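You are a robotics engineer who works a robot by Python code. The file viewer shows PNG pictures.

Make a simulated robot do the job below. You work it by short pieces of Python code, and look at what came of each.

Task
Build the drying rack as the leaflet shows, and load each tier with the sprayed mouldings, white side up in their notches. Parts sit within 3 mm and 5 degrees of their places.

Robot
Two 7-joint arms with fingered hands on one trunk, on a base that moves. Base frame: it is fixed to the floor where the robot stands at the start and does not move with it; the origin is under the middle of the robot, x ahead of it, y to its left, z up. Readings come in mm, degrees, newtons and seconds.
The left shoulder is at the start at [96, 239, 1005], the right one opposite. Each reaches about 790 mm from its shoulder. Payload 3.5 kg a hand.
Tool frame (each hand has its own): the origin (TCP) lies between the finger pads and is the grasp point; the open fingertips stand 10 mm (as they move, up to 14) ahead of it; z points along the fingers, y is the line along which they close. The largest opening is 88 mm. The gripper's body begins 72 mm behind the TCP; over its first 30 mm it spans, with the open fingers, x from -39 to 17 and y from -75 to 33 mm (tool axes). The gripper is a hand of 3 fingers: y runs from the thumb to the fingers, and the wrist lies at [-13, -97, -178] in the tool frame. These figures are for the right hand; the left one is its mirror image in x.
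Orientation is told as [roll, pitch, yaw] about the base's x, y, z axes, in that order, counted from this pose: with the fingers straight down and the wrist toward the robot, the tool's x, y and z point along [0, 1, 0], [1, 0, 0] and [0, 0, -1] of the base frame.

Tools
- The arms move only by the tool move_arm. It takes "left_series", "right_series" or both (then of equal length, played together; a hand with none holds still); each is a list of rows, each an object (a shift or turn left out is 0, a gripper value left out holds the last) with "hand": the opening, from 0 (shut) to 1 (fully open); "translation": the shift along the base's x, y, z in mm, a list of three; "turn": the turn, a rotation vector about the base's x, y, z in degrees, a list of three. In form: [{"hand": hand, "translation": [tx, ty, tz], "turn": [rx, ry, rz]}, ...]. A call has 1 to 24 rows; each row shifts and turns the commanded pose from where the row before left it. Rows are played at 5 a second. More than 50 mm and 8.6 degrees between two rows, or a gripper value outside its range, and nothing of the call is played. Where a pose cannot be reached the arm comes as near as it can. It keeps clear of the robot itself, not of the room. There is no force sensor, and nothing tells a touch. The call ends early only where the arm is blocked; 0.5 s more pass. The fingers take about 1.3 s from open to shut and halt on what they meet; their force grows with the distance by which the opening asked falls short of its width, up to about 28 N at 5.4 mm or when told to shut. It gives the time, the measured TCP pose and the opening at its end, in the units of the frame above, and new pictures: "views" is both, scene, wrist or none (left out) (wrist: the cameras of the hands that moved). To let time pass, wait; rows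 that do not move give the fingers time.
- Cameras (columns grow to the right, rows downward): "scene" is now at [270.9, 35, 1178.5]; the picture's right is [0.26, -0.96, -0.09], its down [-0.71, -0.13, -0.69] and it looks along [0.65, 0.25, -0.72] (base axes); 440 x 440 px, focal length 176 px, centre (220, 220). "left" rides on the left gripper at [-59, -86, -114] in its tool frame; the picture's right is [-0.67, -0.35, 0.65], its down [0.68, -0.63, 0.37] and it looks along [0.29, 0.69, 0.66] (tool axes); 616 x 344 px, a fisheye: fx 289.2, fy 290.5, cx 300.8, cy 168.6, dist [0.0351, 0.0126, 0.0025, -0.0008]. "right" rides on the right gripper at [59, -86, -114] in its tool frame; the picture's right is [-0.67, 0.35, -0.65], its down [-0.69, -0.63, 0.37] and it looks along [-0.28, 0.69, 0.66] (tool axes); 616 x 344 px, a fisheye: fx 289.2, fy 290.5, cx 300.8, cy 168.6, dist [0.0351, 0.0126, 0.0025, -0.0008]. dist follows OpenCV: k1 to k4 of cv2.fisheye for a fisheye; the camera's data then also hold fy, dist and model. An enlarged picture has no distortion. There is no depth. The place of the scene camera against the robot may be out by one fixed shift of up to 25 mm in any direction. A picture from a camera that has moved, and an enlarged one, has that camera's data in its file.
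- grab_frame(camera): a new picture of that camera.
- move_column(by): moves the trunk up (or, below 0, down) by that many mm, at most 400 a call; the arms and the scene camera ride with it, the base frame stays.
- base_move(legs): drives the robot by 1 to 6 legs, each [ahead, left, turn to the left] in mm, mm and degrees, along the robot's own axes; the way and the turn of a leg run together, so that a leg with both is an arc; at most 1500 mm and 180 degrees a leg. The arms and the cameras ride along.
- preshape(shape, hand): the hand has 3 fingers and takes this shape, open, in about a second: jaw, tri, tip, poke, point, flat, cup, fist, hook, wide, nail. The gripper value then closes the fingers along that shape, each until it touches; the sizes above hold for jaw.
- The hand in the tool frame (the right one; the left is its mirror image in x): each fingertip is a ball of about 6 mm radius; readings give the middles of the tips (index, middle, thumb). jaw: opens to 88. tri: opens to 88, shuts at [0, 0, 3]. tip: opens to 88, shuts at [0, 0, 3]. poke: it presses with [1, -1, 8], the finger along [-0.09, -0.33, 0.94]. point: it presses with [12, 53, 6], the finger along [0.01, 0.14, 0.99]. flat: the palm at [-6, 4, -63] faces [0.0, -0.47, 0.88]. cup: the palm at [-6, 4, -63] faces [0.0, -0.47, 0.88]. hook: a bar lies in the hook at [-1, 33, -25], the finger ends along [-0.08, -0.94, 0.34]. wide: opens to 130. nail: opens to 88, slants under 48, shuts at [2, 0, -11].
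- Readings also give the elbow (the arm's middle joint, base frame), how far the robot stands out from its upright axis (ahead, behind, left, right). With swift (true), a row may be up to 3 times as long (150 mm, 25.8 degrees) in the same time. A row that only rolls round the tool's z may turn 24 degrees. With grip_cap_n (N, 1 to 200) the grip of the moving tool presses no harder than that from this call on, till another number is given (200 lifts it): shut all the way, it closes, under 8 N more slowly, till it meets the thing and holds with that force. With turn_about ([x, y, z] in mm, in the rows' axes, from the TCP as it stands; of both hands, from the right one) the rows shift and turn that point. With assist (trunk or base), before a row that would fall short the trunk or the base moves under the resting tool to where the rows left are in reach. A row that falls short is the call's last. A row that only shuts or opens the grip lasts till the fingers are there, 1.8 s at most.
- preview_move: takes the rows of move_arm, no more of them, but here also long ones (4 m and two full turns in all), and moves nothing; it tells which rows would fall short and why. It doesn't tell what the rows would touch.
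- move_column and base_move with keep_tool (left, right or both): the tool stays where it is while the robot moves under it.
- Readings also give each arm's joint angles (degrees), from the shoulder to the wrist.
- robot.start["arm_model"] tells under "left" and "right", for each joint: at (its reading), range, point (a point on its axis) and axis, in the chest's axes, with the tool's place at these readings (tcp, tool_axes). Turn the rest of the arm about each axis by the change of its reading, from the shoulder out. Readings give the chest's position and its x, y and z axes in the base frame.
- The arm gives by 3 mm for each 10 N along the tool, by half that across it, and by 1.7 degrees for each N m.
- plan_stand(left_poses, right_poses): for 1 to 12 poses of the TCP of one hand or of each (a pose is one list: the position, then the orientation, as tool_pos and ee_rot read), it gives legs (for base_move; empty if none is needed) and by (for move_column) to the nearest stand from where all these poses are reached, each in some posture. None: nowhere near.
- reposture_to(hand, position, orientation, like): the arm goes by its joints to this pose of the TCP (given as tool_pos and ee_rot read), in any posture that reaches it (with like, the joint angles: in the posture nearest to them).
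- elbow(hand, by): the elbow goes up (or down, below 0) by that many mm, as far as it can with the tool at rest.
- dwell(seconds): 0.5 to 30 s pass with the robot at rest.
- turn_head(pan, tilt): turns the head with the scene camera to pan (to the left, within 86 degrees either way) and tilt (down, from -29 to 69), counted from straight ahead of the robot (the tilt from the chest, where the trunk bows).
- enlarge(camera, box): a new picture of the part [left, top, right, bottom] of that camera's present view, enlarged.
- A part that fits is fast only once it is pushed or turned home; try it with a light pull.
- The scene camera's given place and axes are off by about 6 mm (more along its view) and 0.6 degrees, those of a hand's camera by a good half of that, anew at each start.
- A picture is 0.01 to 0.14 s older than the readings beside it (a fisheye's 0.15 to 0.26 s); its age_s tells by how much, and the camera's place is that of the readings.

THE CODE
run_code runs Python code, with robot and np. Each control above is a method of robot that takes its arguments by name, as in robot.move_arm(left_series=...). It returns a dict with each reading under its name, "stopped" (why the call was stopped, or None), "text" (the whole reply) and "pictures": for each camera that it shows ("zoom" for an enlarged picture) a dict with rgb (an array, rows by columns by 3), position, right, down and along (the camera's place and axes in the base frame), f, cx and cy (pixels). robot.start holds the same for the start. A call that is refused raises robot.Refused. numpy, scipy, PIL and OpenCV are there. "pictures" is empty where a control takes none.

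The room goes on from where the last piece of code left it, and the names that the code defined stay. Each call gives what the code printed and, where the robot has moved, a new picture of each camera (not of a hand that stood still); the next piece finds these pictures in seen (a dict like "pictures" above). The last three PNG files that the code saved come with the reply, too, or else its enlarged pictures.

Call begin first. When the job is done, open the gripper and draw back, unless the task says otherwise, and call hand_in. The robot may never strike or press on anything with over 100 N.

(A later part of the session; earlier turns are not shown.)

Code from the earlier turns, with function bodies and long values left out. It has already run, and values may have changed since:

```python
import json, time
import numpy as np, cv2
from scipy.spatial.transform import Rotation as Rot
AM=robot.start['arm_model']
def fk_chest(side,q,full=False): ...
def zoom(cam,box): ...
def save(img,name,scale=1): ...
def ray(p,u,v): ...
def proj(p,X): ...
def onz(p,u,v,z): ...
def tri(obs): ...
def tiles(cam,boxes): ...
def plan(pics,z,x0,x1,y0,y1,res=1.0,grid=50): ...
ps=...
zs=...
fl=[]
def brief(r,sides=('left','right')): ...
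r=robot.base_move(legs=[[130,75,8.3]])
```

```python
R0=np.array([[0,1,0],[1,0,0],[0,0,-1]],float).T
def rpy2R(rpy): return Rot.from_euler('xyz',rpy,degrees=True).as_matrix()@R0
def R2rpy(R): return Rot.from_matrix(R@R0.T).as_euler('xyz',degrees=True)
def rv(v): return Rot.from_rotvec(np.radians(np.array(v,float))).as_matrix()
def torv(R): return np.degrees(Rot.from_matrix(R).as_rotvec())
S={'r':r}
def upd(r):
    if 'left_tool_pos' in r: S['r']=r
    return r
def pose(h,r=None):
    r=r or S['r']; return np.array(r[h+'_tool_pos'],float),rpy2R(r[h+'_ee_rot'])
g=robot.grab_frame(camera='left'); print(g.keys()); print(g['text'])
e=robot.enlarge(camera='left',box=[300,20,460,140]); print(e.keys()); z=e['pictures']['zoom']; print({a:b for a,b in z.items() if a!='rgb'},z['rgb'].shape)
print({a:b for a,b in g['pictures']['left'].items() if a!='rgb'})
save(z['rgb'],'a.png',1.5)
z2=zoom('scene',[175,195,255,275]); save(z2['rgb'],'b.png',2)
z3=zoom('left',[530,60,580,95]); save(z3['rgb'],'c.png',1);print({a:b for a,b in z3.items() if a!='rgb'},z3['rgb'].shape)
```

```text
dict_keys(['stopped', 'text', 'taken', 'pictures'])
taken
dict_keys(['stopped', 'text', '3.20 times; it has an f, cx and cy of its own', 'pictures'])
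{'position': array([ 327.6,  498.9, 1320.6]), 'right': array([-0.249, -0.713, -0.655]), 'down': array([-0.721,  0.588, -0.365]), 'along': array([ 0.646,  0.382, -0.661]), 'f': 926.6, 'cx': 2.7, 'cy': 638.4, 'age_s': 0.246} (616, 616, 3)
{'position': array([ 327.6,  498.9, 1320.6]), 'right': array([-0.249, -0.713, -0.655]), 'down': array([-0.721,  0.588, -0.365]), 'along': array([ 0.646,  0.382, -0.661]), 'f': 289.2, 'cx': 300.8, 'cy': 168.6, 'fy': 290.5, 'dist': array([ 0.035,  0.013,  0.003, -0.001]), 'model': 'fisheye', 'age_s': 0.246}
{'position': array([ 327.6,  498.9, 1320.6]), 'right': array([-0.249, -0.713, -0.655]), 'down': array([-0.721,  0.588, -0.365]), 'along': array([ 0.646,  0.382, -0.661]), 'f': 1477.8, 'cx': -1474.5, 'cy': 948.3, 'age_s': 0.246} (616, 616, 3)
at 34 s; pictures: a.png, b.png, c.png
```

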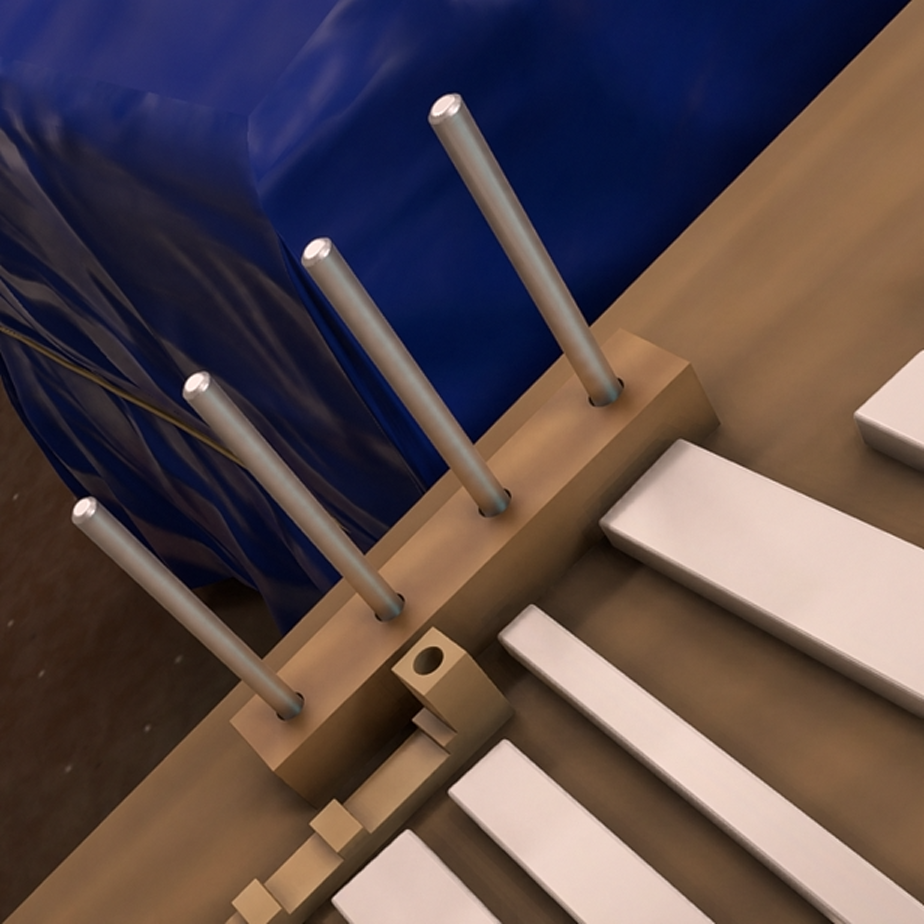

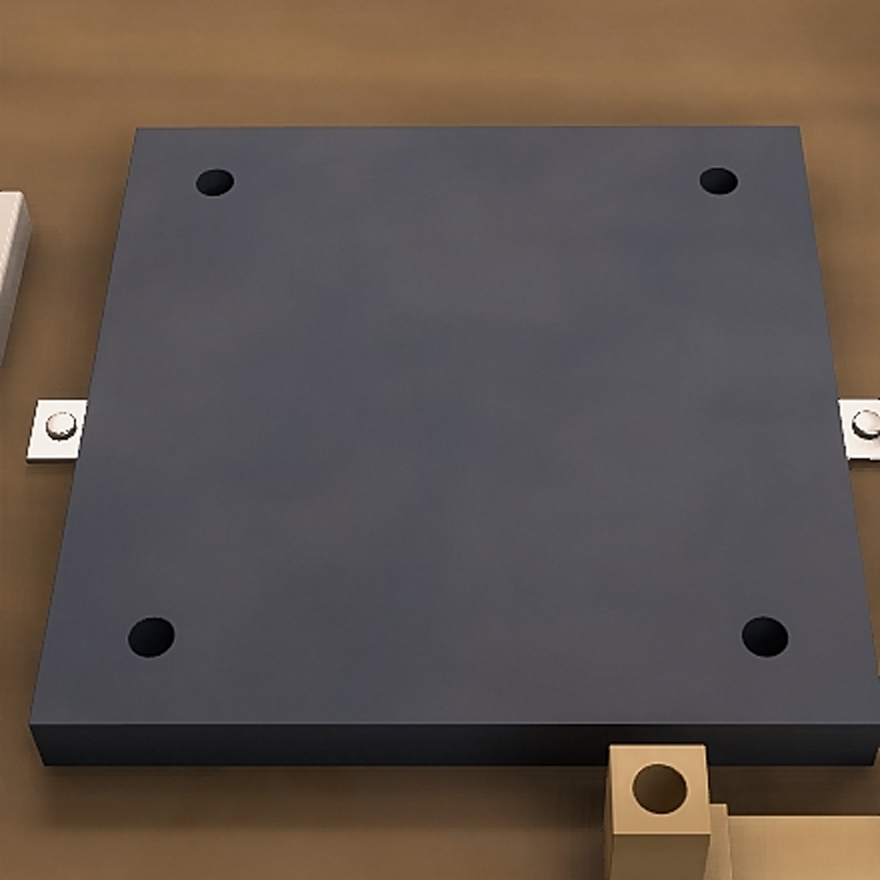

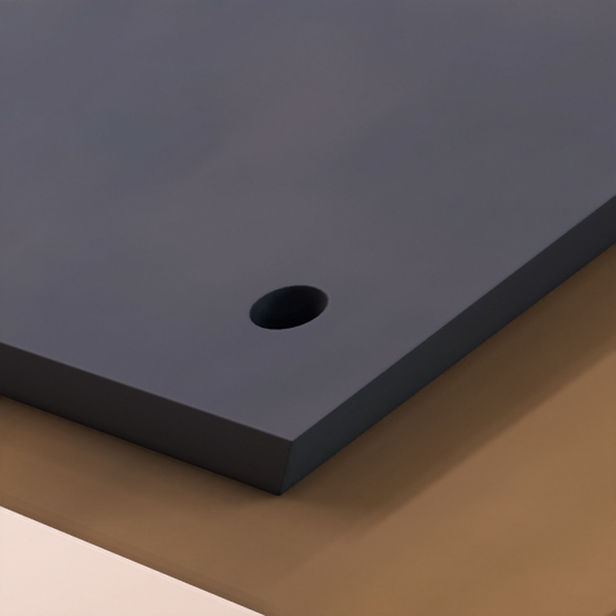

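```python
from scipy.optimize import least_squares
from scipy import ndimage as ndi
TH=8.3
def Rz(a): return rv([0,0,a])
def rows_to(p0,Ra,p1,Rb,step=35,astep=7,n=None,ease=True):
    d=np.array(p1,float)-p0; w=torv(Rb@Ra.T)
    if n is None: n=int(max(1,np.ceil(np.linalg.norm(d)/step),np.ceil(np.linalg.norm(w)/astep)))
    wt=[1.]*n
    if ease and n>=2: wt=[0.5]+[1.]*(n-1)+[0.5]
    wt=np.array(wt)/sum(wt)
    return [{'translation':[float(x) for x in d*k],'turn':[float(x) for x in w*k]} for k in wt]
def play(h,rows,check=True,**kw):
    r=None
    for i in range(0,len(rows),24):
        ch=rows[i:i+24]
        if check:
            t=robot.preview_move(**{h+'_series':ch})['text']
            if 'fall short' in t and 'no row' not in t: raise RuntimeError('PREVIEW: '+t)
        r=upd(robot.move_arm(**{h+'_series':ch},**kw))
        if r['stopped'] or 'out of reach' in r['text']: 
            brief(r,(h,)); raise RuntimeError('move stopped')
    return r
def goto(h,p,R=None,step=35,astep=7,check=True,**kw):
    p0,Ra=pose(h)
    if R is None: R=Ra
    return play(h,rows_to(p0,Ra,p,R,step,astep),check,**kw)
def prev(h,way):
    p0,Ra=pose(h);rows=[]
    for p,R in way:
        rows+=rows_to(p0,Ra,p,R,n=max(1,int(np.ceil(np.linalg.norm(torv(R@Ra.T))/45))),ease=False);p0,Ra=np.array(p,float),R
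    t=robot.preview_move(**{h+'_series':rows})['text']
    return t
def chest(r=None):
    r=r or S['r']; return np.array(r['chest position'],float),np.array(r['chest axes'],float).T
def fk(h,q,ch=None):
    c,Rc=ch or chest(); t,R,pts,ax=fk_chest(h,q,True)
    return c+Rc@t,Rc@R,c+pts@Rc.T,ax@Rc.T
LIM=np.array(AM['left']['range'])
def ik(h,p,R,q0,ch=None,it=60):
    q=np.array(q0,float)
    for _ in range(it):
        t,Rt,pts,ax=fk(h,q,ch)
        e=np.r_[(p-t),200*np.radians(torv(R@Rt.T))]
        if np.linalg.norm(e)<0.05: break
        J=np.vstack([np.cross(ax,t-pts).T,200*ax.T])
        W=np.ones(7)
        for k in range(2):
            Jw=J*W
            dq=np.degrees(W*(Jw.T@np.linalg.solve(Jw@Jw.T+25*np.eye(6),e)))
            hit=((q<=LIM[:,0]+1e-6)&(dq<0))|((q>=LIM[:,1]-1e-6)&(dq>0))
            if not hit.any(): break
            W[hit]=0
        m=np.abs(dq).max()
        if m>20: dq*=20/m
        q=np.clip(q+dq,LIM[:,0],LIM[:,1])
    return q,np.linalg.norm(e)
for h in('left','right'):
    t,R,pts,ax=fk(h,S['r'][h+'_joint angles']); print(t,pose(h)[0],torv(R@pose(h)[1].T))
print(prev('left',[(np.array([480,300,1050.]),rpy2R([0,0,8.3]))]))
print(prev('left',[(np.array([600,300,1050.]),rpy2R([0,0,-82]))]))
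print(prev('right',[(np.array([600,0,1050.]),rpy2R([0,0,8.3]))]))
```

```text
[ 400.652  567.341 1209.343] [ 402.7  568.8 1207.9] [ 0.216 -0.171 -0.175]
[ 529.375 -305.778 1219.878] [ 530.9 -304.  1219.9] [ 0.074 -0.153  0.015]
every row is in reach
left fingertips at the last pose, as now bent (base frame): [[528.0, 302.0, 1050.0], [527.0, 316.0, 1049.0], [430.0, 292.0, 1051.0]]
every row is in reach
left fingertips at the last pose, as now bent (base frame): [[601.0, 250.0, 1050.0], [615.0, 251.0, 1049.0], [592.0, 349.0, 1051.0]]
every row is in reach
right fingertips at the last pose, as now bent (base frame): [[648.0, 11.0, 1048.0], [651.0, -3.0, 1047.0], [551.0, -8.0, 1049.0]]
at 34 s; pictures: scene
```

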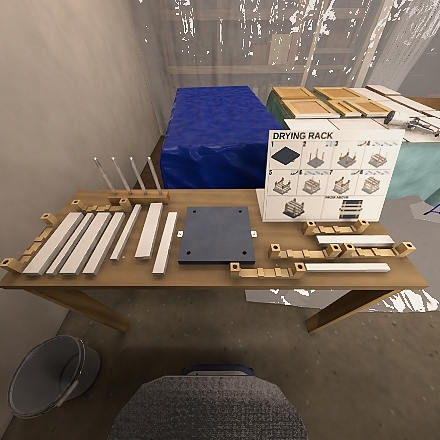

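```python
CAL={c:{'w':np.zeros(3),'t':np.zeros(3),'s':np.zeros(3)} for c in('scene','left','right')}
def orth(M):
    U,_,Vt=np.linalg.svd(M); return U@Vt
def fix(p,cam,head=None,cal=None):
    c=(cal or CAL)[cam]
    if head is None: head=S['r']['robot x, y, heading'][2]
    Rc=orth(np.array([p['right'],p['down'],p['along']]).T)
    q=dict(p); R=Rc@rv(c['w'])
    q['position']=np.array(p['position'])+Rc@c['t']+Rz(head)@c['s']
    q['right'],q['down'],q['along']=R.T
    q['raw']={k:p[k] for k in('position','right','down','along')}; q['cam']=cam; q['head']=head
    return q
def grab(cam): return fix(robot.grab_frame(camera=cam)['pictures'][cam],cam)
def zoomc(cam,box): return fix(zoom(cam,box),cam)
SZ={'scene':(440,440),'left':(616,344),'right':(616,344)}
def zoomat(g,X,half):
    # enlarge round the 3D point X, half = half size in mm
    cam=g['cam']; X=np.array(X,float); uv=proj(g,X)[0]; W,H=SZ[cam]
    d=np.linalg.norm(X-g['position'])
    if (X-g['position'])@g['along']<0.3*d: return None
    if not(3<uv[0]<W-3 and 3<uv[1]<H-3): return None
    hp=half/d*g['f']
    if cam=='scene': hp/=((X-g['position'])@g['along']/d)**1.5
    hp=min(max(hp,W/14.),H/2-1)
    u=np.clip(uv[0],hp,W-hp); v=np.clip(uv[1],hp,H-hp)
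    return zoomc(cam,[u-hp,v-hp,u+hp,v+hp])
def sample(p,P):
    sh=P.shape[:-1]; uv=proj(p,P.reshape(-1,3)).astype(np.float32)-0.5
    return cv2.remap(np.ascontiguousarray(p['rgb']).astype(np.float32),uv[:,0].reshape(sh),uv[:,1].reshape(sh),cv2.INTER_LINEAR,borderValue=0)
def patch(p,X,half,res,ax=None):
    # plan patch: up = first axis, left = second axis
    a,b=ax if ax is not None else (Rz(TH)[:,0],Rz(TH)[:,1])
    ha,hb=(half,half) if np.isscalar(half) else half
    sa=np.arange(ha,-ha-1e-6,-res); sb=np.arange(hb,-hb-1e-6,-res)
    P=np.array(X,float)+sa[:,None,None]*a+sb[None,:,None]*b
    return sample(p,P),P
def findhole(p,X,rad,search=8,sign=1):
    res=0.2; half=search+rad+3
    im,P=patch(p,X,half,res); g=np.log(im.mean(2)+8)
    n=int((rad+1.6)/res); yy,xx=np.mgrid[-n:n+1,-n:n+1]; rr=np.hypot(xx,yy)*res
    ko=((rr>rad+0.4)&(rr<rad+1.6)).astype(np.float32); ki=((rr<rad-0.4)&(rr>rad-2.5)).astype(np.float32)
    ko/=ko.sum();ki/=ki.sum()
    mo=cv2.filter2D(g,-1,ko); so=np.sqrt(np.maximum(cv2.filter2D(g*g,-1,ko)-mo**2,0))
    sc=sign*(mo-cv2.filter2D(g,-1,ki))-1.0*so
    m=int(round((rad+3)/res)); sc2=sc[m:-m,m:-m]; i,j=np.unravel_index(sc2.argmax(),sc2.shape); i+=m;j+=m
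    c=P[i,j].copy(); r=rad
    for it in range(2):
        an=np.linspace(0,2*np.pi,72,endpoint=False); rs=np.arange(r-1.6,r+1.6,0.05)
        D=np.c_[np.cos(an),np.sin(an),0*an]
        v=sample(p,c+D[:,None,:]*rs[None,:,None]).mean(2)
        gr=sign*ndi.gaussian_filter1d(v,4,axis=1,order=1,mode='nearest')
        k=gr.argmax(1); E=c[:2]+D[:,:2]*rs[k][:,None]
        f=least_squares(lambda x:np.hypot(*(E-x[:2]).T)-x[2],np.r_[c[:2],r],loss='soft_l1',f_scale=0.1)
        c[:2]=f.x[:2]; r=f.x[2]
    rms=float(np.sqrt(np.mean(f.fun**2)))
    vis=np.clip(im*1.3,0,255).astype(np.uint8).copy()
    a,b=Rz(TH)[:,0],Rz(TH)[:,1]
    cv2.circle(vis,(int(round((half-(c-X)@b)/res*16)),int(round((half-(c-X)@a)/res*16))),int(r/res*16),(0,255,0),1,cv2.LINE_AA,4)
    return c,r,rms,float(sc2.max()),cv2.resize(vis,(140,140),interpolation=cv2.INTER_AREA)
def sheet(ims,n=8):
    ims=list(ims)
    while len(ims)%n: ims.append(np.zeros_like(ims[0]))
    return np.vstack([np.hstack(ims[i:i+n]) for i in range(0,len(ims),n)])
gs={c:grab(c) for c in CAL}
z2=fix(z2,'scene')
FE={}
for k,uv in {'BL':(215,182),'BR':(719,181),'FL':(151,637),'FR':(765,637)}.items():
    FE[k]=onz(z2,uv[0]/2,uv[1]/2,835); print(k,FE[k])
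ims=[]
for c in CAL:
    for k,X in FE.items():
        X=X+(0 if c=='scene' else np.array([0,-25,0]))
        z=zoomat(gs[c],X,35)
        if z is None: continue
        o=findhole(z,X,6.8,20); print(c,k,o[:4]); ims.append(o[4])
save(sheet(ims,4),'a.png')
```

```text
BL [752.377 274.6   835.   ]
BR [778.773  98.587 835.   ]
FL [570.214 248.758 835.   ]
FR [596.113  72.605 835.   ]
scene BL (array([751.954, 274.394, 835.   ]), np.float64(6.65692815525261), 0.09625483190788241, 1.3027087450027466)
scene BR (array([778.462,  98.56 , 835.   ]), np.float64(6.679451148870179), 0.07794508089010103, 1.4037083387374878)
scene FL (array([570.096, 248.41 , 835.   ]), np.float64(6.662982327873976), 0.04916117793600004, 1.4651765823364258)
scene FR (array([596.083,  72.498, 835.   ]), np.float64(6.698723551818183), 0.05040372707566186, 1.5590667724609375)
left BL (array([753.834, 249.484, 835.   ]), np.float64(6.437956997594202), 0.056029090685701215, 1.31537926197052)
left FL (array([577.599, 225.259, 835.   ]), np.float64(6.439531705882474), 0.07209587841151818, 1.3460019826889038)
left FR (array([600.295,  55.981, 835.   ]), np.float64(6.341307396585356), 0.17488159776246945, 1.2006901502609253)
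right BR (array([781.799,  86.613, 835.   ]), np.float64(6.519051448233071), 0.06506934216458563, 1.0422849655151367)
right FR (array([602.354,  61.317, 835.   ]), np.float64(6.536032517986881), 0.051107732658597194, 1.0006427764892578)
at 34 s; pictures: a.png
```

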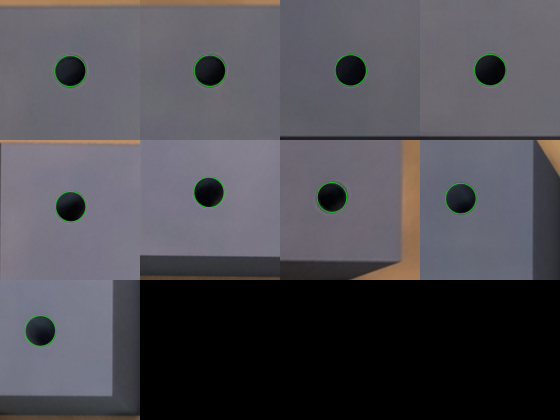

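```python
zr=zoomc('scene',[220,150,430,360]); zl=zoomc('scene',[0,120,190,310])
save(zr['rgb'],'a.png',2); save(zl['rgb'],'b.png',2)
```

```text
at 34 s; pictures: a.png, b.png
```

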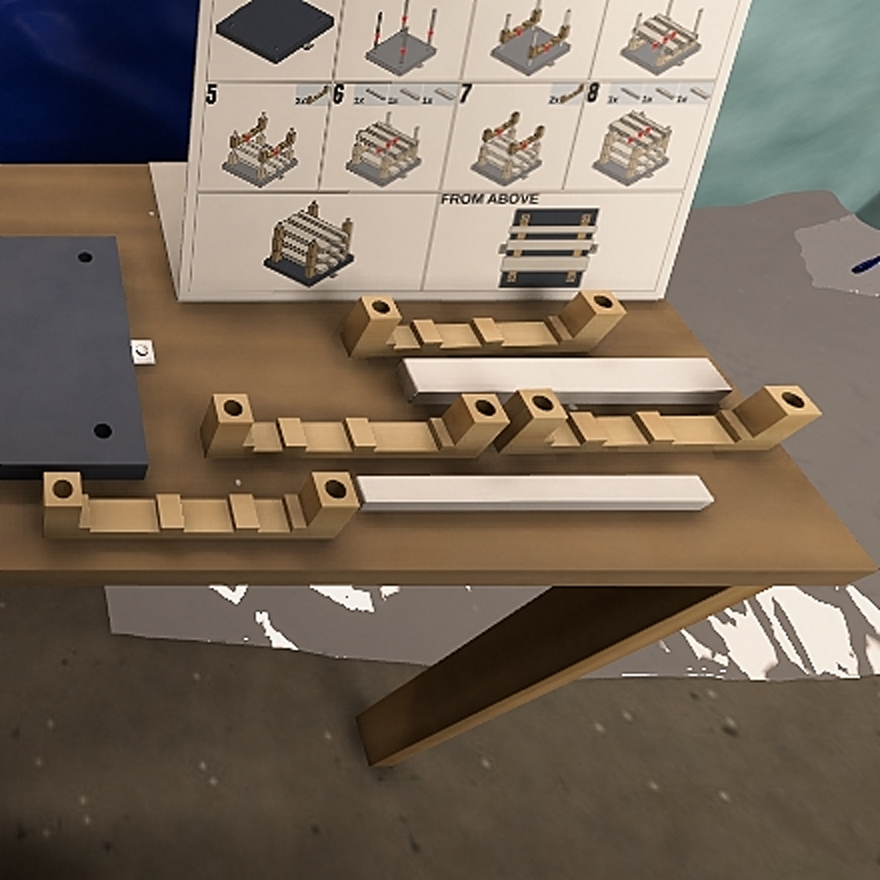

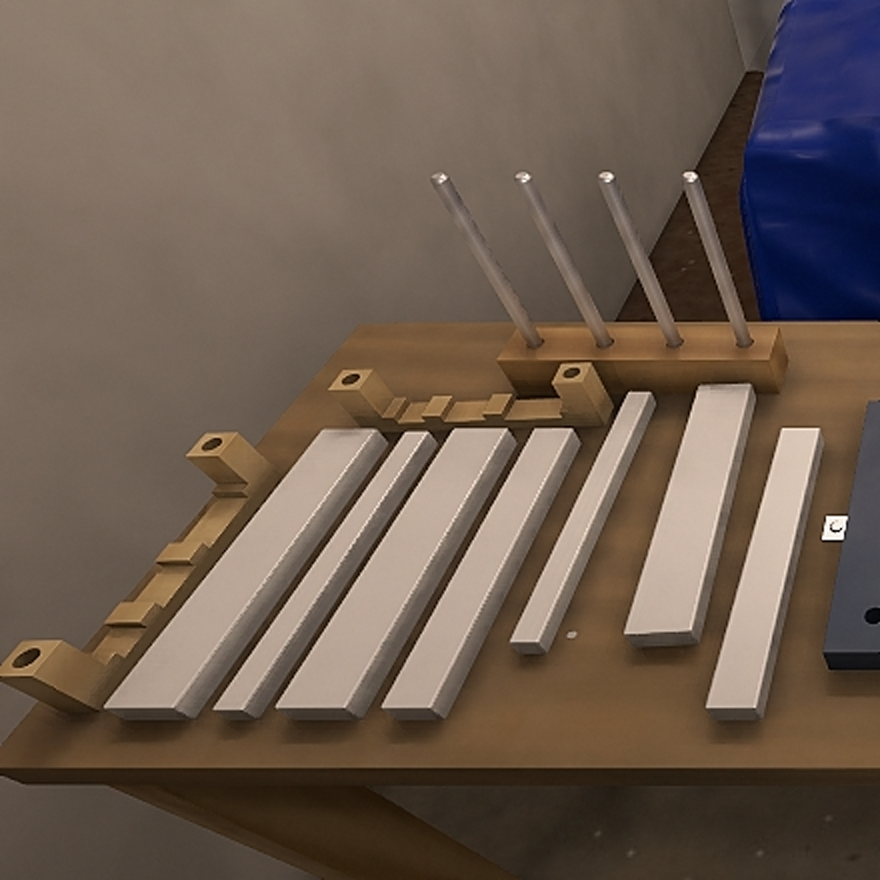

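```python
px={'A1':(zr,63,489),'A2':(zr,336,489),'B1':(zr,232,408),'B2':(zr,485,407),'C1':(zr,542,403),'C2':(zr,793,399),'D1':(zr,381,307),'D2':(zr,603,302),
    'E1':(zl,27,657),'E2':(zl,211,444),'F1':(zl,351,379),'F2':(zl,572,373)}
RAD={k:6.6 for k in FE}
for k,(z,u,v) in px.items():
    FE[k]=onz(z,u/2,v/2,865); RAD[k]=7.2
for c in 'ABCDEF': print(c,FE[c+'1'],FE[c+'2'],np.linalg.norm(FE[c+'1']-FE[c+'2']))
OBS=[]
def observe(cam,keys,search=6,off=0,maxd=900):
    g=grab(cam); ims=[]; n=0
    for k in keys:
        X=FE[k]+off
        d=X-g['position']
        if np.linalg.norm(d)>maxd or -d[2]/np.linalg.norm(d)<0.42: continue
        z=zoomat(g,X,search+RAD[k]+8)
        if z is None: continue
        try: c,r,rms,sc,vis=findhole(z,X,RAD[k],search)
        except Exception as e: continue
        ok=rms<0.2 and sc>0.3 and abs(r-RAD[k])<0.7
        cv2.putText(vis,'%s %s %s'%(cam[0],k,'' if ok else 'X'),(2,12),0,0.45,(255,255,0),1); ims.append(vis)
        if ok:
            dc=np.array([z['right'],z['down'],z['along']])@(c-z['position'])
            OBS.append({'cam':cam,'k':k,'d':dc/np.linalg.norm(dc),'raw':z['raw'],'head':z['head'],'ang':r/np.linalg.norm(dc),'t':S['r']['time_s'],'c':c}); n+=1
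    return ims,n
t0=time.time()
ims,n=observe('scene',FE); print(n,time.time()-t0)
for o in OBS: print(o['k'],o['c'],o['ang']*np.linalg.norm(o['c']-o['raw']['position']))
save(sheet(ims),'a.png')
```

```text
A [529.046  98.959 865.   ] [555.828 -83.241 865.   ] 184.15756793260036
B [611.009 -17.759 865.   ] [ 638.871 -201.334  865.   ] 185.67709179021128
C [ 648.62  -243.854  865.   ] [ 679.328 -428.714  865.   ] 187.3927494779017
D [ 727.864 -144.576  865.   ] [ 760.146 -326.806  865.   ] 185.0674259076737
E [448.029 753.805 865.   ] [626.175 784.41  865.   ] 180.7560763491969
F [708.742 728.103 865.   ] [742.314 550.58  865.   ] 180.66923665963182
16 8.147417783737183
BL [751.953 274.384 835.   ] 6.652206820045197
BR [778.462  98.569 835.   ] 6.677354009504322
FL [570.094 248.41  835.   ] 6.661875107504634
FR [596.083  72.498 835.   ] 6.703494171725854
A1 [528.782  98.961 865.   ] 6.962935833892129
A2 [555.677 -82.914 865.   ] 6.982201632336269
B1 [610.96  -18.643 865.   ] 6.963305008496957
B2 [ 638.019 -201.345  865.   ] 7.029627961804945
C1 [ 648.424 -244.456  865.   ] 6.998714286649669
C2 [ 678.228 -428.251  865.   ] 7.026370490960067
D1 [ 727.663 -144.522  865.   ] 6.988930973556891
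D2 [ 760.527 -327.206  865.   ] 7.016464450495192
E1 [447.171 753.032 865.   ] 6.805278833532268
E2 [625.643 783.113 865.   ] 6.778158806630697
F1 [708.074 727.696 865.   ] 6.812914605526923
F2 [742.296 550.721 865.   ] 6.842655210797232
at 34 s; pictures: a.png
```

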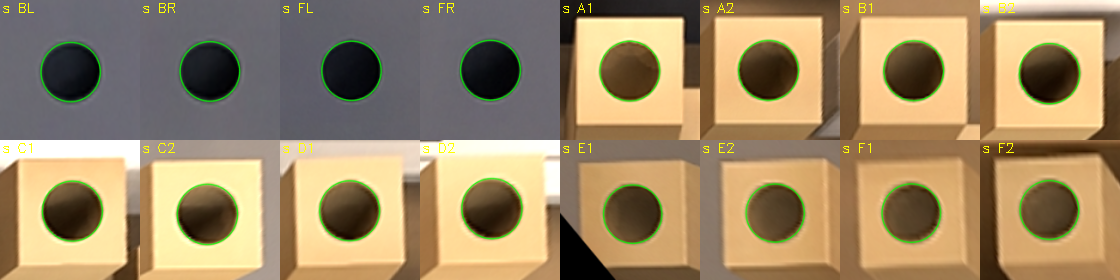

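```python
for o in OBS: FE[o['k']]=o['c'].copy()
allims=[]
for pan,tilt in ((40,45),(-35,50),(15,60),(-10,25)):
    upd(robot.turn_head(pan=pan,tilt=tilt)); ims,n=observe('scene',FE,search=9); print(pan,tilt,n,len(ims))
upd(robot.turn_head(pan=0,tilt=42))
offh=np.array([3,-18,0])
ims,n=observe('left',FE,search=13,off=offh); print(n,len(ims)); allims+=ims
ims,n=observe('right',FE,search=13,off=offh); print(n,len(ims)); allims+=ims
for p,rpy in (([480,330,1080],[0,0,8.3]),([560,300,1040],[0,0,-40]),([640,230,1020],[0,0,-82])):
    r=goto('left',np.array(p,float),rpy2R(rpy)); brief(r,('left',))
    ims,n=observe('left',FE,search=13,off=offh); print(n,len(ims)); allims+=ims
save(sheet(allims,10),'a.png')
```

```text
40 45 9 10
-35 50 12 12
15 60 14 14
-10 25 14 14
3 7
8 10
t=44.0 stopped=None base=[122.6, 78.2, 8.2] chest=[141.5, 84.0, 1144.2]
 left pos=[480.6, 328.7, 1077.8] rot=[0.1, 0.1, 8.4] w=87.6 q=[-37.5, 131.1, 69.0, 136.0, 106.7, -78.3, 103.6] elbow=[220.6, 559.5, 1314.1]
 !! left joints allow a turn about the tool's z of: [90.0, -40.0]
7 9
t=46.8 stopped=None base=[122.6, 78.2, 8.2] chest=[142.3, 82.9, 1144.8]
 left pos=[559.8, 300.9, 1042.4] rot=[-0.2, -0.1, -39.8] w=87.6 q=[-54.7, 139.0, 69.5, 112.6, 121.7, -42.9, 17.7] elbow=[273.2, 548.8, 1289.9]
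 !! left joints allow a turn about the tool's z of: [40.0, -50.0]
6 6
Traceback (most recent call last):
  File "code16", line 11, in <module>
    r=goto('left',np.array(p,float),rpy2R(rpy)); brief(r,('left',))
  File "code12", line 27, in goto
    return play(h,rows_to(p0,Ra,p,R,step,astep),check,**kw)
  File "code12", line 19, in play
    if 'fall short' in t and 'no row' not in t: raise RuntimeError('PREVIEW: '+t)
                                                ^^^^^^^^^^^^^^^^^^^^^^^^^^^^^^^^^
RuntimeError: PREVIEW: left hand would fall short: row 4, 5, 6, 7, 8 (row 4: joint 1, 2 at its end (1 is at the shoulder); short by 15.0 mm and 6.0 degrees; another posture of the arm reaches the last pose; with assist the robot looks for a place from which the rows are in reach)
left fingertips at the last pose, as now bent (base frame): [[641.0, 181.0, 1019.0], [655.0, 182.0, 1018.0], [633.0, 280.0, 1020.0]]
at 47 s; pictures: scene, left, 182_zoom.png, 183_zoom.png, 184_zoom.png
```

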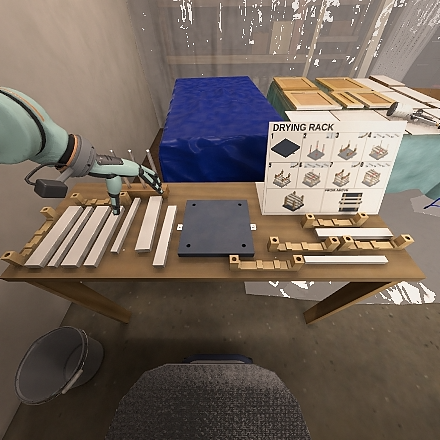

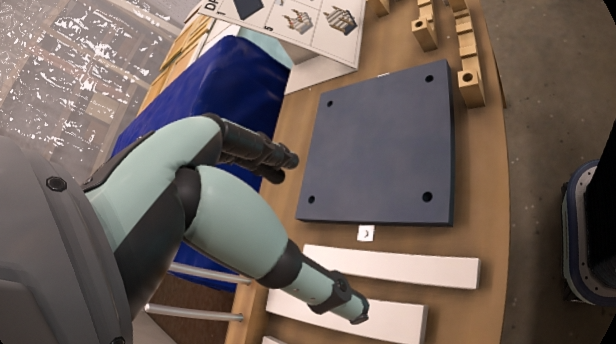

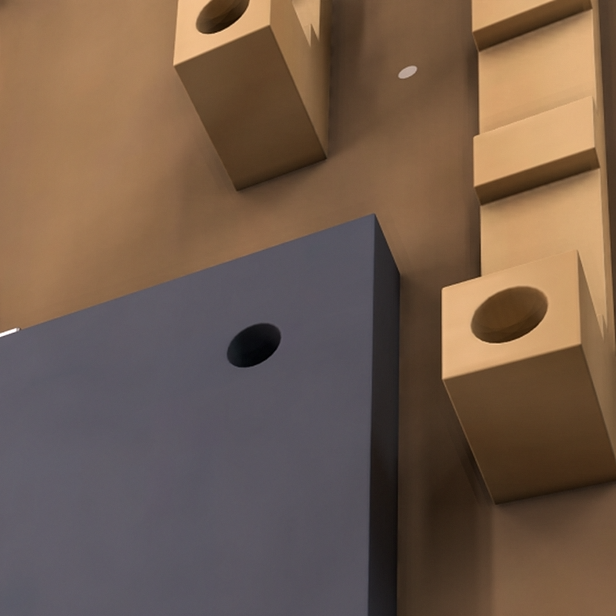

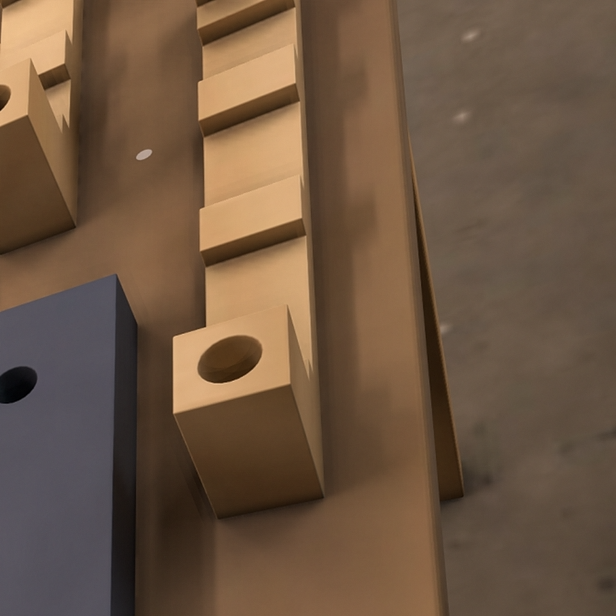

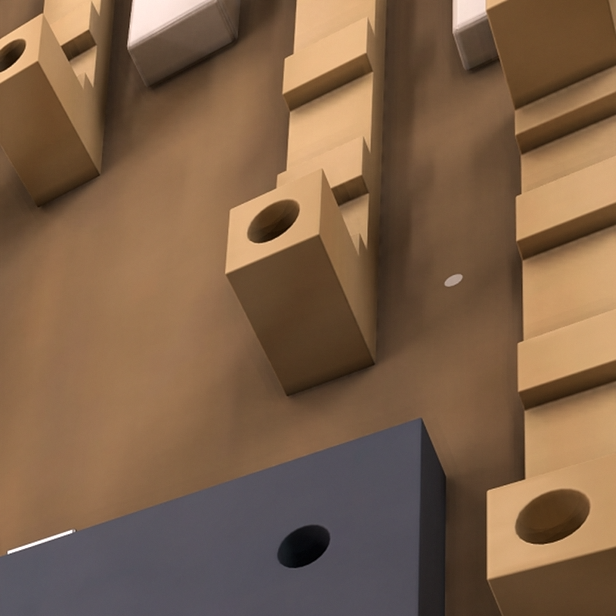

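```python
rng=np.random.default_rng(0)
def margin(q): return float(np.min(np.minimum(q-LIM[:,0],LIM[:,1]-q)))
def iks(h,p,R,ch=None,n=60):
    out=[]
    for i in range(n):
        q0=rng.uniform([-20,0,-90,30,-160,-150,-170],[130,100,90,130,160,150,170])
        q,e=ik(h,p,R,q0,ch,40)
        if e<0.5: out.append(q)
    return out
t0=time.time()
for p,yaw in (([680,160,900],8.3),([680,250,900],-82),([680,70,900],-82),([680,250,900],60),([680,250,900],-140)):
    qs=iks('left',np.array(p,float),rpy2R([0,0,yaw]),n=50)
    print(p,yaw,len(qs))
    for sg in (1,-1):
        c=sorted([q for q in qs if q[5]*sg>0],key=lambda q:-margin(q))[:3]
        for q in c: print('   ',np.round(q),round(margin(q)),np.round(fk('left',q)[2][3]))
print(time.time()-t0)
```

```text
[680, 160, 900] 8.3 36
    [  93.   32.  -86.   91. -154.   85. -116.] 10 [ 457.  407. 1147.]
    [  91.   32.  -83.   91. -156.   87. -118.] 8 [ 455.  409. 1137.]
    [  90.   32.  -82.   91. -157.   88. -120.] 7 [ 455.  410. 1131.]
    [ 86.  31. -77.  91.  73. -92. 111.] 53 [ 452.  412. 1114.]
    [ 91.  32. -84.  91.  75. -87. 112.] 53 [ 456.  409. 1139.]
    [102.  32. -98.  91.  78. -75. 116.] 49 [ 459.  394. 1187.]
[680, 250, 900] -82 41
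    [ 82.  44. -73.  68. -82.  71. 100.] 66 [ 425.  475. 1117.]
    [ 81.  43. -71.  68. -84.  72. 100.] 66 [ 424.  475. 1112.]
    [ 77.  42. -63.  68. -92.  77. 100.] 65 [ 421.  473. 1095.]
    [ 66.  32. -36.  67. 116. -97. -26.] 48 [ 414.  449. 1034.]
    [  62.   24.  -21.   67.  108. -110.  -22.] 47 [ 411.  420. 1004.]
    [ 68.  35. -42.  67. 119. -92. -28.] 45 [ 415.  457. 1046.]
[680, 70, 900] -82 32
    [100.  21. -96.  58. -59.  52. 114.] 44 [ 468.  345. 1160.]
    [100.  21. -97.  58. -58.  52. 113.] 44 [ 468.  344. 1161.]
    [ 85.  19. -66.  58. -99.  70. 118.] 42 [ 460.  353. 1092.]
    [ 85.  19. -66.  58. 120. -70. -24.] 42 [ 461.  354. 1092.]
    [ 83.  18. -62.  58. 117. -72. -23.] 41 [ 459.  352. 1084.]
    [ 75.  11. -41.  58. 101. -88. -18.] 34 [ 446.  331. 1040.]
[680, 250, 900] 60 29
    [ 110.   28. -112.   81. -128.   94.  -79.] 35 [ 460.  363. 1221.]
    [ 118.   24. -123.   80. -114.   82.  -74.] 24 [ 456.  335. 1248.]
    [ 101.   31.  -97.   81. -146.  108.  -88.] 18 [ 461.  389. 1179.]
    [ 110.   28. -111.   81.  108.  -95.  157.] 15 [ 461.  366. 1218.]
    [  55.  -10.   -7.   79.   20. -143.  118.] 13 [380. 260. 948.]
    [  56.   -3.  -16.   79.   39. -152.  133.] 12 [392. 293. 953.]
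[680, 250, 900] -140 0
3.8268489837646484
at 47 s; pictures: none, as the robot has not moved
```

```python
r=goto('left',np.array([480,400,1180.]),rpy2R([0,0,-30])); brief(r,('left',))
q,e=ik('left',np.array([520,400,1180.]),rpy2R([0,0,-30]),[80,35,-60,90,90,-90,60]); print(q,e)
r=upd(robot.reposture_to(hand='left',position=[520,400,1180],orientation=[0,0,-30],like=[float(x) for x in q])); brief(r)
```

```text
t=48.7 stopped=None base=[122.6, 78.2, 8.2] chest=[141.9, 83.1, 1144.8]
 left pos=[477.7, 401.8, 1180.6] rot=[-0.1, 0.0, -29.9] w=87.6 q=[-33.7, 115.7, 73.0, 113.8, 143.1, -79.2, 27.2] elbow=[159.4, 593.4, 1278.6]
 !! left joints allow a turn about the tool's z of: [30.0, -110.0]
[ 77.64   91.428 -31.828 113.302 136.697 -94.156  38.92 ] 0.04290543381689088
t=51.7 stopped=None base=[122.6, 78.2, 8.2] chest=[139.9, 83.7, 1144.0]
 left pos=[520.3, 401.0, 1179.4] rot=[-0.2, 0.1, -30.0] w=87.6 q=[77.5, 90.9, -30.6, 113.4, 137.1, -95.5, 40.3] elbow=[237.7, 610.8, 1222.3]
 right pos=[531.2, -306.4, 1219.4] rot=[0.0, 0.1, 8.3] w=87.8 q=[-48.6, 97.2, 97.6, 108.1, 138.9, -109.8, 56.3] elbow=[229.9, -436.9, 1227.3]
at 52 s; pictures: scene, left
```

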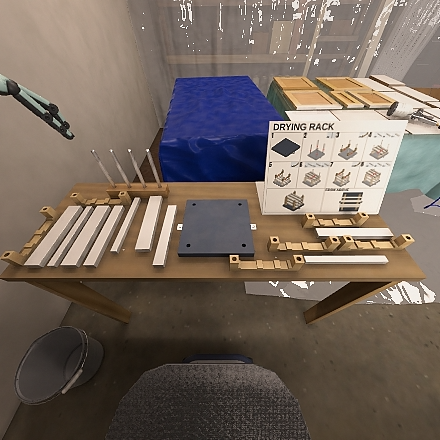

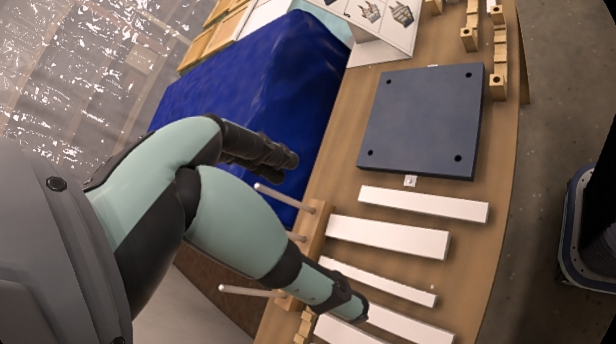

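```python
q,e=ik('right',np.array([560,-240,1200.]),rpy2R([0,0,46]),[77,80,-35,110,130,-95,40]); print(q,e)
r=upd(robot.reposture_to(hand='right',position=[560,-240,1200],orientation=[0,0,46],like=[float(x) for x in q])); brief(r)
def bundle(obs=None,verbose=True,cams=('scene','left','right')):
    obs=obs or OBS
    keys=sorted({o['k'] for o in obs}); ki={k:i for i,k in enumerate(keys)}
    Rc=np.array([orth(np.array([o['raw'][a] for a in('right','down','along')]).T) for o in obs])
    Pc=np.array([o['raw']['position'] for o in obs]); Rh=np.array([Rz(o['head']) for o in obs])
    ci=np.array([cams.index(o['cam']) for o in obs]); kk=np.array([ki[o['k']] for o in obs]); D=np.array([o['d'] for o in obs])
    def un(x): return x[:9].reshape(3,3),x[9:18].reshape(3,3),x[18:21],x[21:].reshape(-1,3)
    def err(x):
        w,t,s,X=un(x)
        Rw=np.array([rv(a) for a in w])
        o=Pc+np.einsum('nij,nj->ni',Rc,t[ci])+(Rh@s)*(ci==0)[:,None]
        d=np.einsum('nij,nj->ni',Rc@Rw[ci],D)
        v=X[kk]-o; L=(v*d).sum(1)
        return v-d*L[:,None],L
    def res(x):
        w,t,s,X=un(x); e,L=err(x)
        sig=0.25+0.0012*L
        X0=np.array([FE[k] for k in keys])
        return np.r_[(e/sig[:,None]).ravel(),w.ravel()/0.6,t.ravel()/6,s/20,(X-X0).ravel()/200]
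    x0=np.r_[np.ravel([CAL[c]['w'] for c in cams]),np.ravel([CAL[c]['t'] for c in cams]),CAL['scene']['s'],np.ravel([FE[k] for k in keys])]
    f=least_squares(res,x0,loss='soft_l1',f_scale=2)
    w,t,s,X=un(f.x); e,L=err(f.x); en=np.linalg.norm(e,axis=1)
    sd=np.sqrt(np.diag(np.linalg.inv(f.jac.T@f.jac))); sw,st,ss,sX=un(sd)
    for i,c in enumerate(cams):
        CAL[c]['w']=w[i];CAL[c]['t']=t[i]
        if verbose: print(c,'w',w[i],'t',t[i],'sd',sw[i],st[i],'n',(ci==i).sum(),'rms',np.sqrt(np.mean(en[ci==i]**2)).round(2),'max',en[ci==i].max().round(2))
    CAL['scene']['s']=s
    if verbose: print('shift',s,ss)
    for k in keys:
        FE[k]=X[ki[k]].copy()
        if verbose: print(k,FE[k],sX[ki[k]],'r',np.mean([o['ang']*l for o,l in zip(obs,L) if o['k']==k]).round(2),(kk==ki[k]).sum())
    return e,L
e,L=bundle()
```

```text
[ 57.06  123.174 -27.951 106.14  161.509 -82.488   1.072] 0.006053790983499427
t=54.8 stopped=None base=[122.6, 78.2, 8.2] chest=[139.6, 83.9, 1144.4]
 left pos=[519.6, 400.1, 1180.6] rot=[-0.2, 0.1, -30.0] w=87.6 q=[78.8, 91.4, -32.3, 113.5, 137.2, -94.5, 39.7] elbow=[236.0, 613.3, 1226.9]
 right pos=[558.5, -240.8, 1199.5] rot=[0.1, 0.2, 46.0] w=87.8 q=[57.5, 124.6, -29.1, 106.3, 162.9, -82.1, -0.3] elbow=[238.6, -405.5, 1300.0]
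scene w [ 0.151 -0.187  0.46 ] t [ 5.869 -1.44   2.424] sd [0.093 0.09  0.047] [1.01  0.954 1.06 ] n 65 rms 0.44 max 1.01
left w [ 0.316 -0.232 -0.446] t [-3.489  0.921 -0.33 ] sd [0.176 0.195 0.103] [3.532 2.128 3.186] n 16 rms 0.56 max 1.16
right w [0.134 0.315 0.121] t [ 0.29  -1.384  3.309] sd [0.339 0.393 0.243] [4.619 3.913 4.06 ] n 8 rms 0.1 max 0.17
shift [ 13.366 -16.715  -8.143] [2.48  1.198 4.965]
A1 [543.151  82.422 868.093] [0.881 1.248 5.354] r 6.77 8
A2 [567.432 -94.009 868.961] [1.315 2.31  5.668] r 6.76 5
B1 [621.791 -31.957 868.889] [1.266 1.901 5.549] r 6.76 8
B2 [ 645.968 -208.206  869.319] [2.078 3.201 6.228] r 6.75 5
BL [759.649 251.902 842.073] [1.853 0.911 5.431] r 6.46 8
BR [782.952  81.351 842.989] [2.399 1.278 5.787] r 6.45 8
C1 [ 655.486 -249.444  869.611] [2.339 3.606 6.451] r 6.74 5
C2 [ 679.22 -421.54  873.28] [ 8.074 11.145 11.059] r 6.68 3
D1 [ 733.097 -153.82   869.424] [2.638 2.796 6.176] r 6.74 5
D2 [ 759.212 -326.462  872.933] [ 9.085  8.499 10.425] r 6.68 3
E1 [466.01  721.269 871.622] [ 6.765 24.186 17.286] r 6.64 2
E2 [642.793 754.49  868.792] [ 7.628 14.335 10.677] r 6.68 4
F1 [726.671 703.537 865.677] [ 7.657 10.849  9.447] r 6.75 4
F2 [754.543 523.479 869.353] [1.914 1.525 5.138] r 6.72 5
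FL [583.009 227.392 841.44 ] [0.968 0.789 5.33 ] r 6.47 8
FR [606.629  56.804 842.15 ] [1.135 1.379 5.565] r 6.46 8
at 55 s; pictures: scene, right
```

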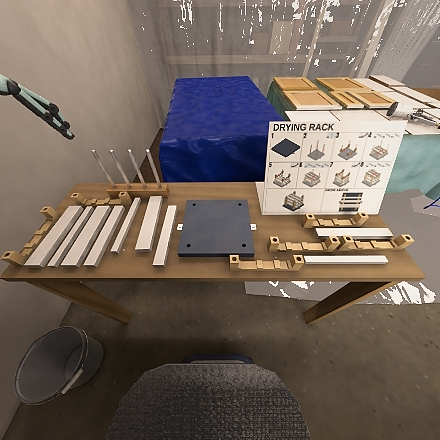

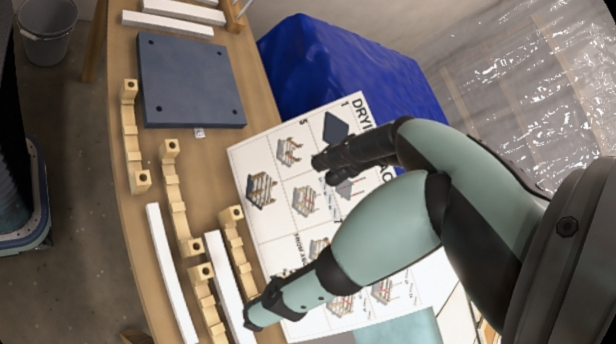

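```python
def TR(yaw,tx=0,ty=0):
    # yaw counted from the table's depth axis; tx, ty: tilts about the tool's own x and y
    return rpy2R([0,0,yaw+TH])@rv([tx,0,0])@rv([0,ty,0])
print(TR(0,30)[:,2], TR(0,0,20)[:,2])
allims=[]
ims,n=observe('left',FE,search=7); print(n,len(ims))
ims,n=observe('right',FE,search=7); print(n,len(ims))
for p,a in (([590,300,1000],(-30,0,0)),([660,260,980],(-80,0,0)),([660,220,980],(-80,30,0)),([620,220,980],(-40,30,0)),([600,220,990],(0,30,0)),([580,240,970],(-30,15,25)),([620,240,970],(-50,15,-25)),([560,260,960],(0,0,0)),([560,500,1090],(10,25,0))):
    try:
        r=goto('left',np.array(p,float),TR(*a))
    except RuntimeError as e:
        print(p,a,e); continue
    print(r['left_joint angles'])
    ims,n=observe('left',FE,search=7); print(n,len(ims)); allims+=ims
save(sheet(allims,10),'a.png')
e,L=bundle()
```

```text
[-0.495 -0.072 -0.866] [-0.049  0.338 -0.94 ]
7 8
10 11
[69.9, 66.9, -48.6, 120.7, 91.4, -83.4, 63.9]
6 6
[73.2, 46.4, -45.0, 83.4, 122.1, -88.4, -8.7]
4 6
[93.2, 32.3, -65.2, 69.5, 124.4, -109.2, 11.0]
3 5
[96.2, 41.0, -73.6, 84.7, 122.6, -100.8, 55.4]
4 5
[102.0, 47.3, -81.6, 94.3, 124.0, -97.8, 98.2]
5 7
[100.8, 47.5, -84.1, 115.2, 96.5, -101.9, 82.2]
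2 3
[81.6, 51.4, -62.7, 85.8, 130.4, -82.4, 32.4]
6 7
[91.6, 60.8, -80.4, 130.3, 82.2, -97.2, 124.8]
5 6
[98.3, 86.8, -73.9, 95.3, 133.1, -107.5, 75.3]
3 5
scene w [ 0.119 -0.275  0.416] t [ 6.144 -1.342  1.427] sd [0.087 0.079 0.042] [0.949 0.914 0.7  ] n 65 rms 0.59 max 1.41
left w [ 0.131 -0.407 -0.365] t [ 0.853  1.964 -1.68 ] sd [0.086 0.075 0.062] [0.513 0.536 0.652] n 61 rms 2.09 max 6.36
right w [ 0.236 -0.041  0.084] t [-2.71  -1.829  3.674] sd [0.22  0.222 0.159] [2.089 2.58  1.654] n 18 rms 0.46 max 1.36
shift [ 12.931 -13.402 -12.955] [0.929 0.696 1.42 ]
A1 [539.233  85.646 867.775] [0.362 0.439 0.648] r 6.69 17
A2 [564.504 -89.439 866.915] [0.57  0.693 0.879] r 6.72 8
B1 [617.73  -27.569 868.147] [0.528 0.607 0.725] r 6.7 13
B2 [ 643.335 -203.403  866.447] [1.098 0.769 1.515] r 6.73 6
BL [751.043 254.39  844.259] [1.    0.505 1.08 ] r 6.39 13
BR [777.493  85.284 842.132] [0.813 0.527 0.849] r 6.42 15
C1 [ 653.133 -244.712  866.38 ] [1.239 0.827 1.666] r 6.73 6
C2 [ 675.648 -414.438  871.628] [ 7.883 10.135  9.499] r 6.64 3
D1 [ 729.725 -148.846  866.997] [1.287 0.736 1.492] r 6.72 6
D2 [ 754.548 -319.517  871.714] [8.844 7.605 8.823] r 6.63 3
E1 [462.218 718.933 871.289] [0.802 1.992 1.909] r 6.6 3
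E2 [639.509 756.24  866.029] [ 6.774 12.837  8.647] r 6.68 4
F1 [719.203 700.422 866.512] [ 7.418 10.345  7.809] r 6.67 4
F2 [746.341 521.984 870.114] [1.131 0.909 1.371] r 6.65 7
FL [577.6   229.27  842.764] [0.375 0.324 0.692] r 6.38 19
FR [602.295  60.701 841.986] [0.389 0.461 0.703] r 6.39 17
at 73 s; pictures: scene, left, a.png
```

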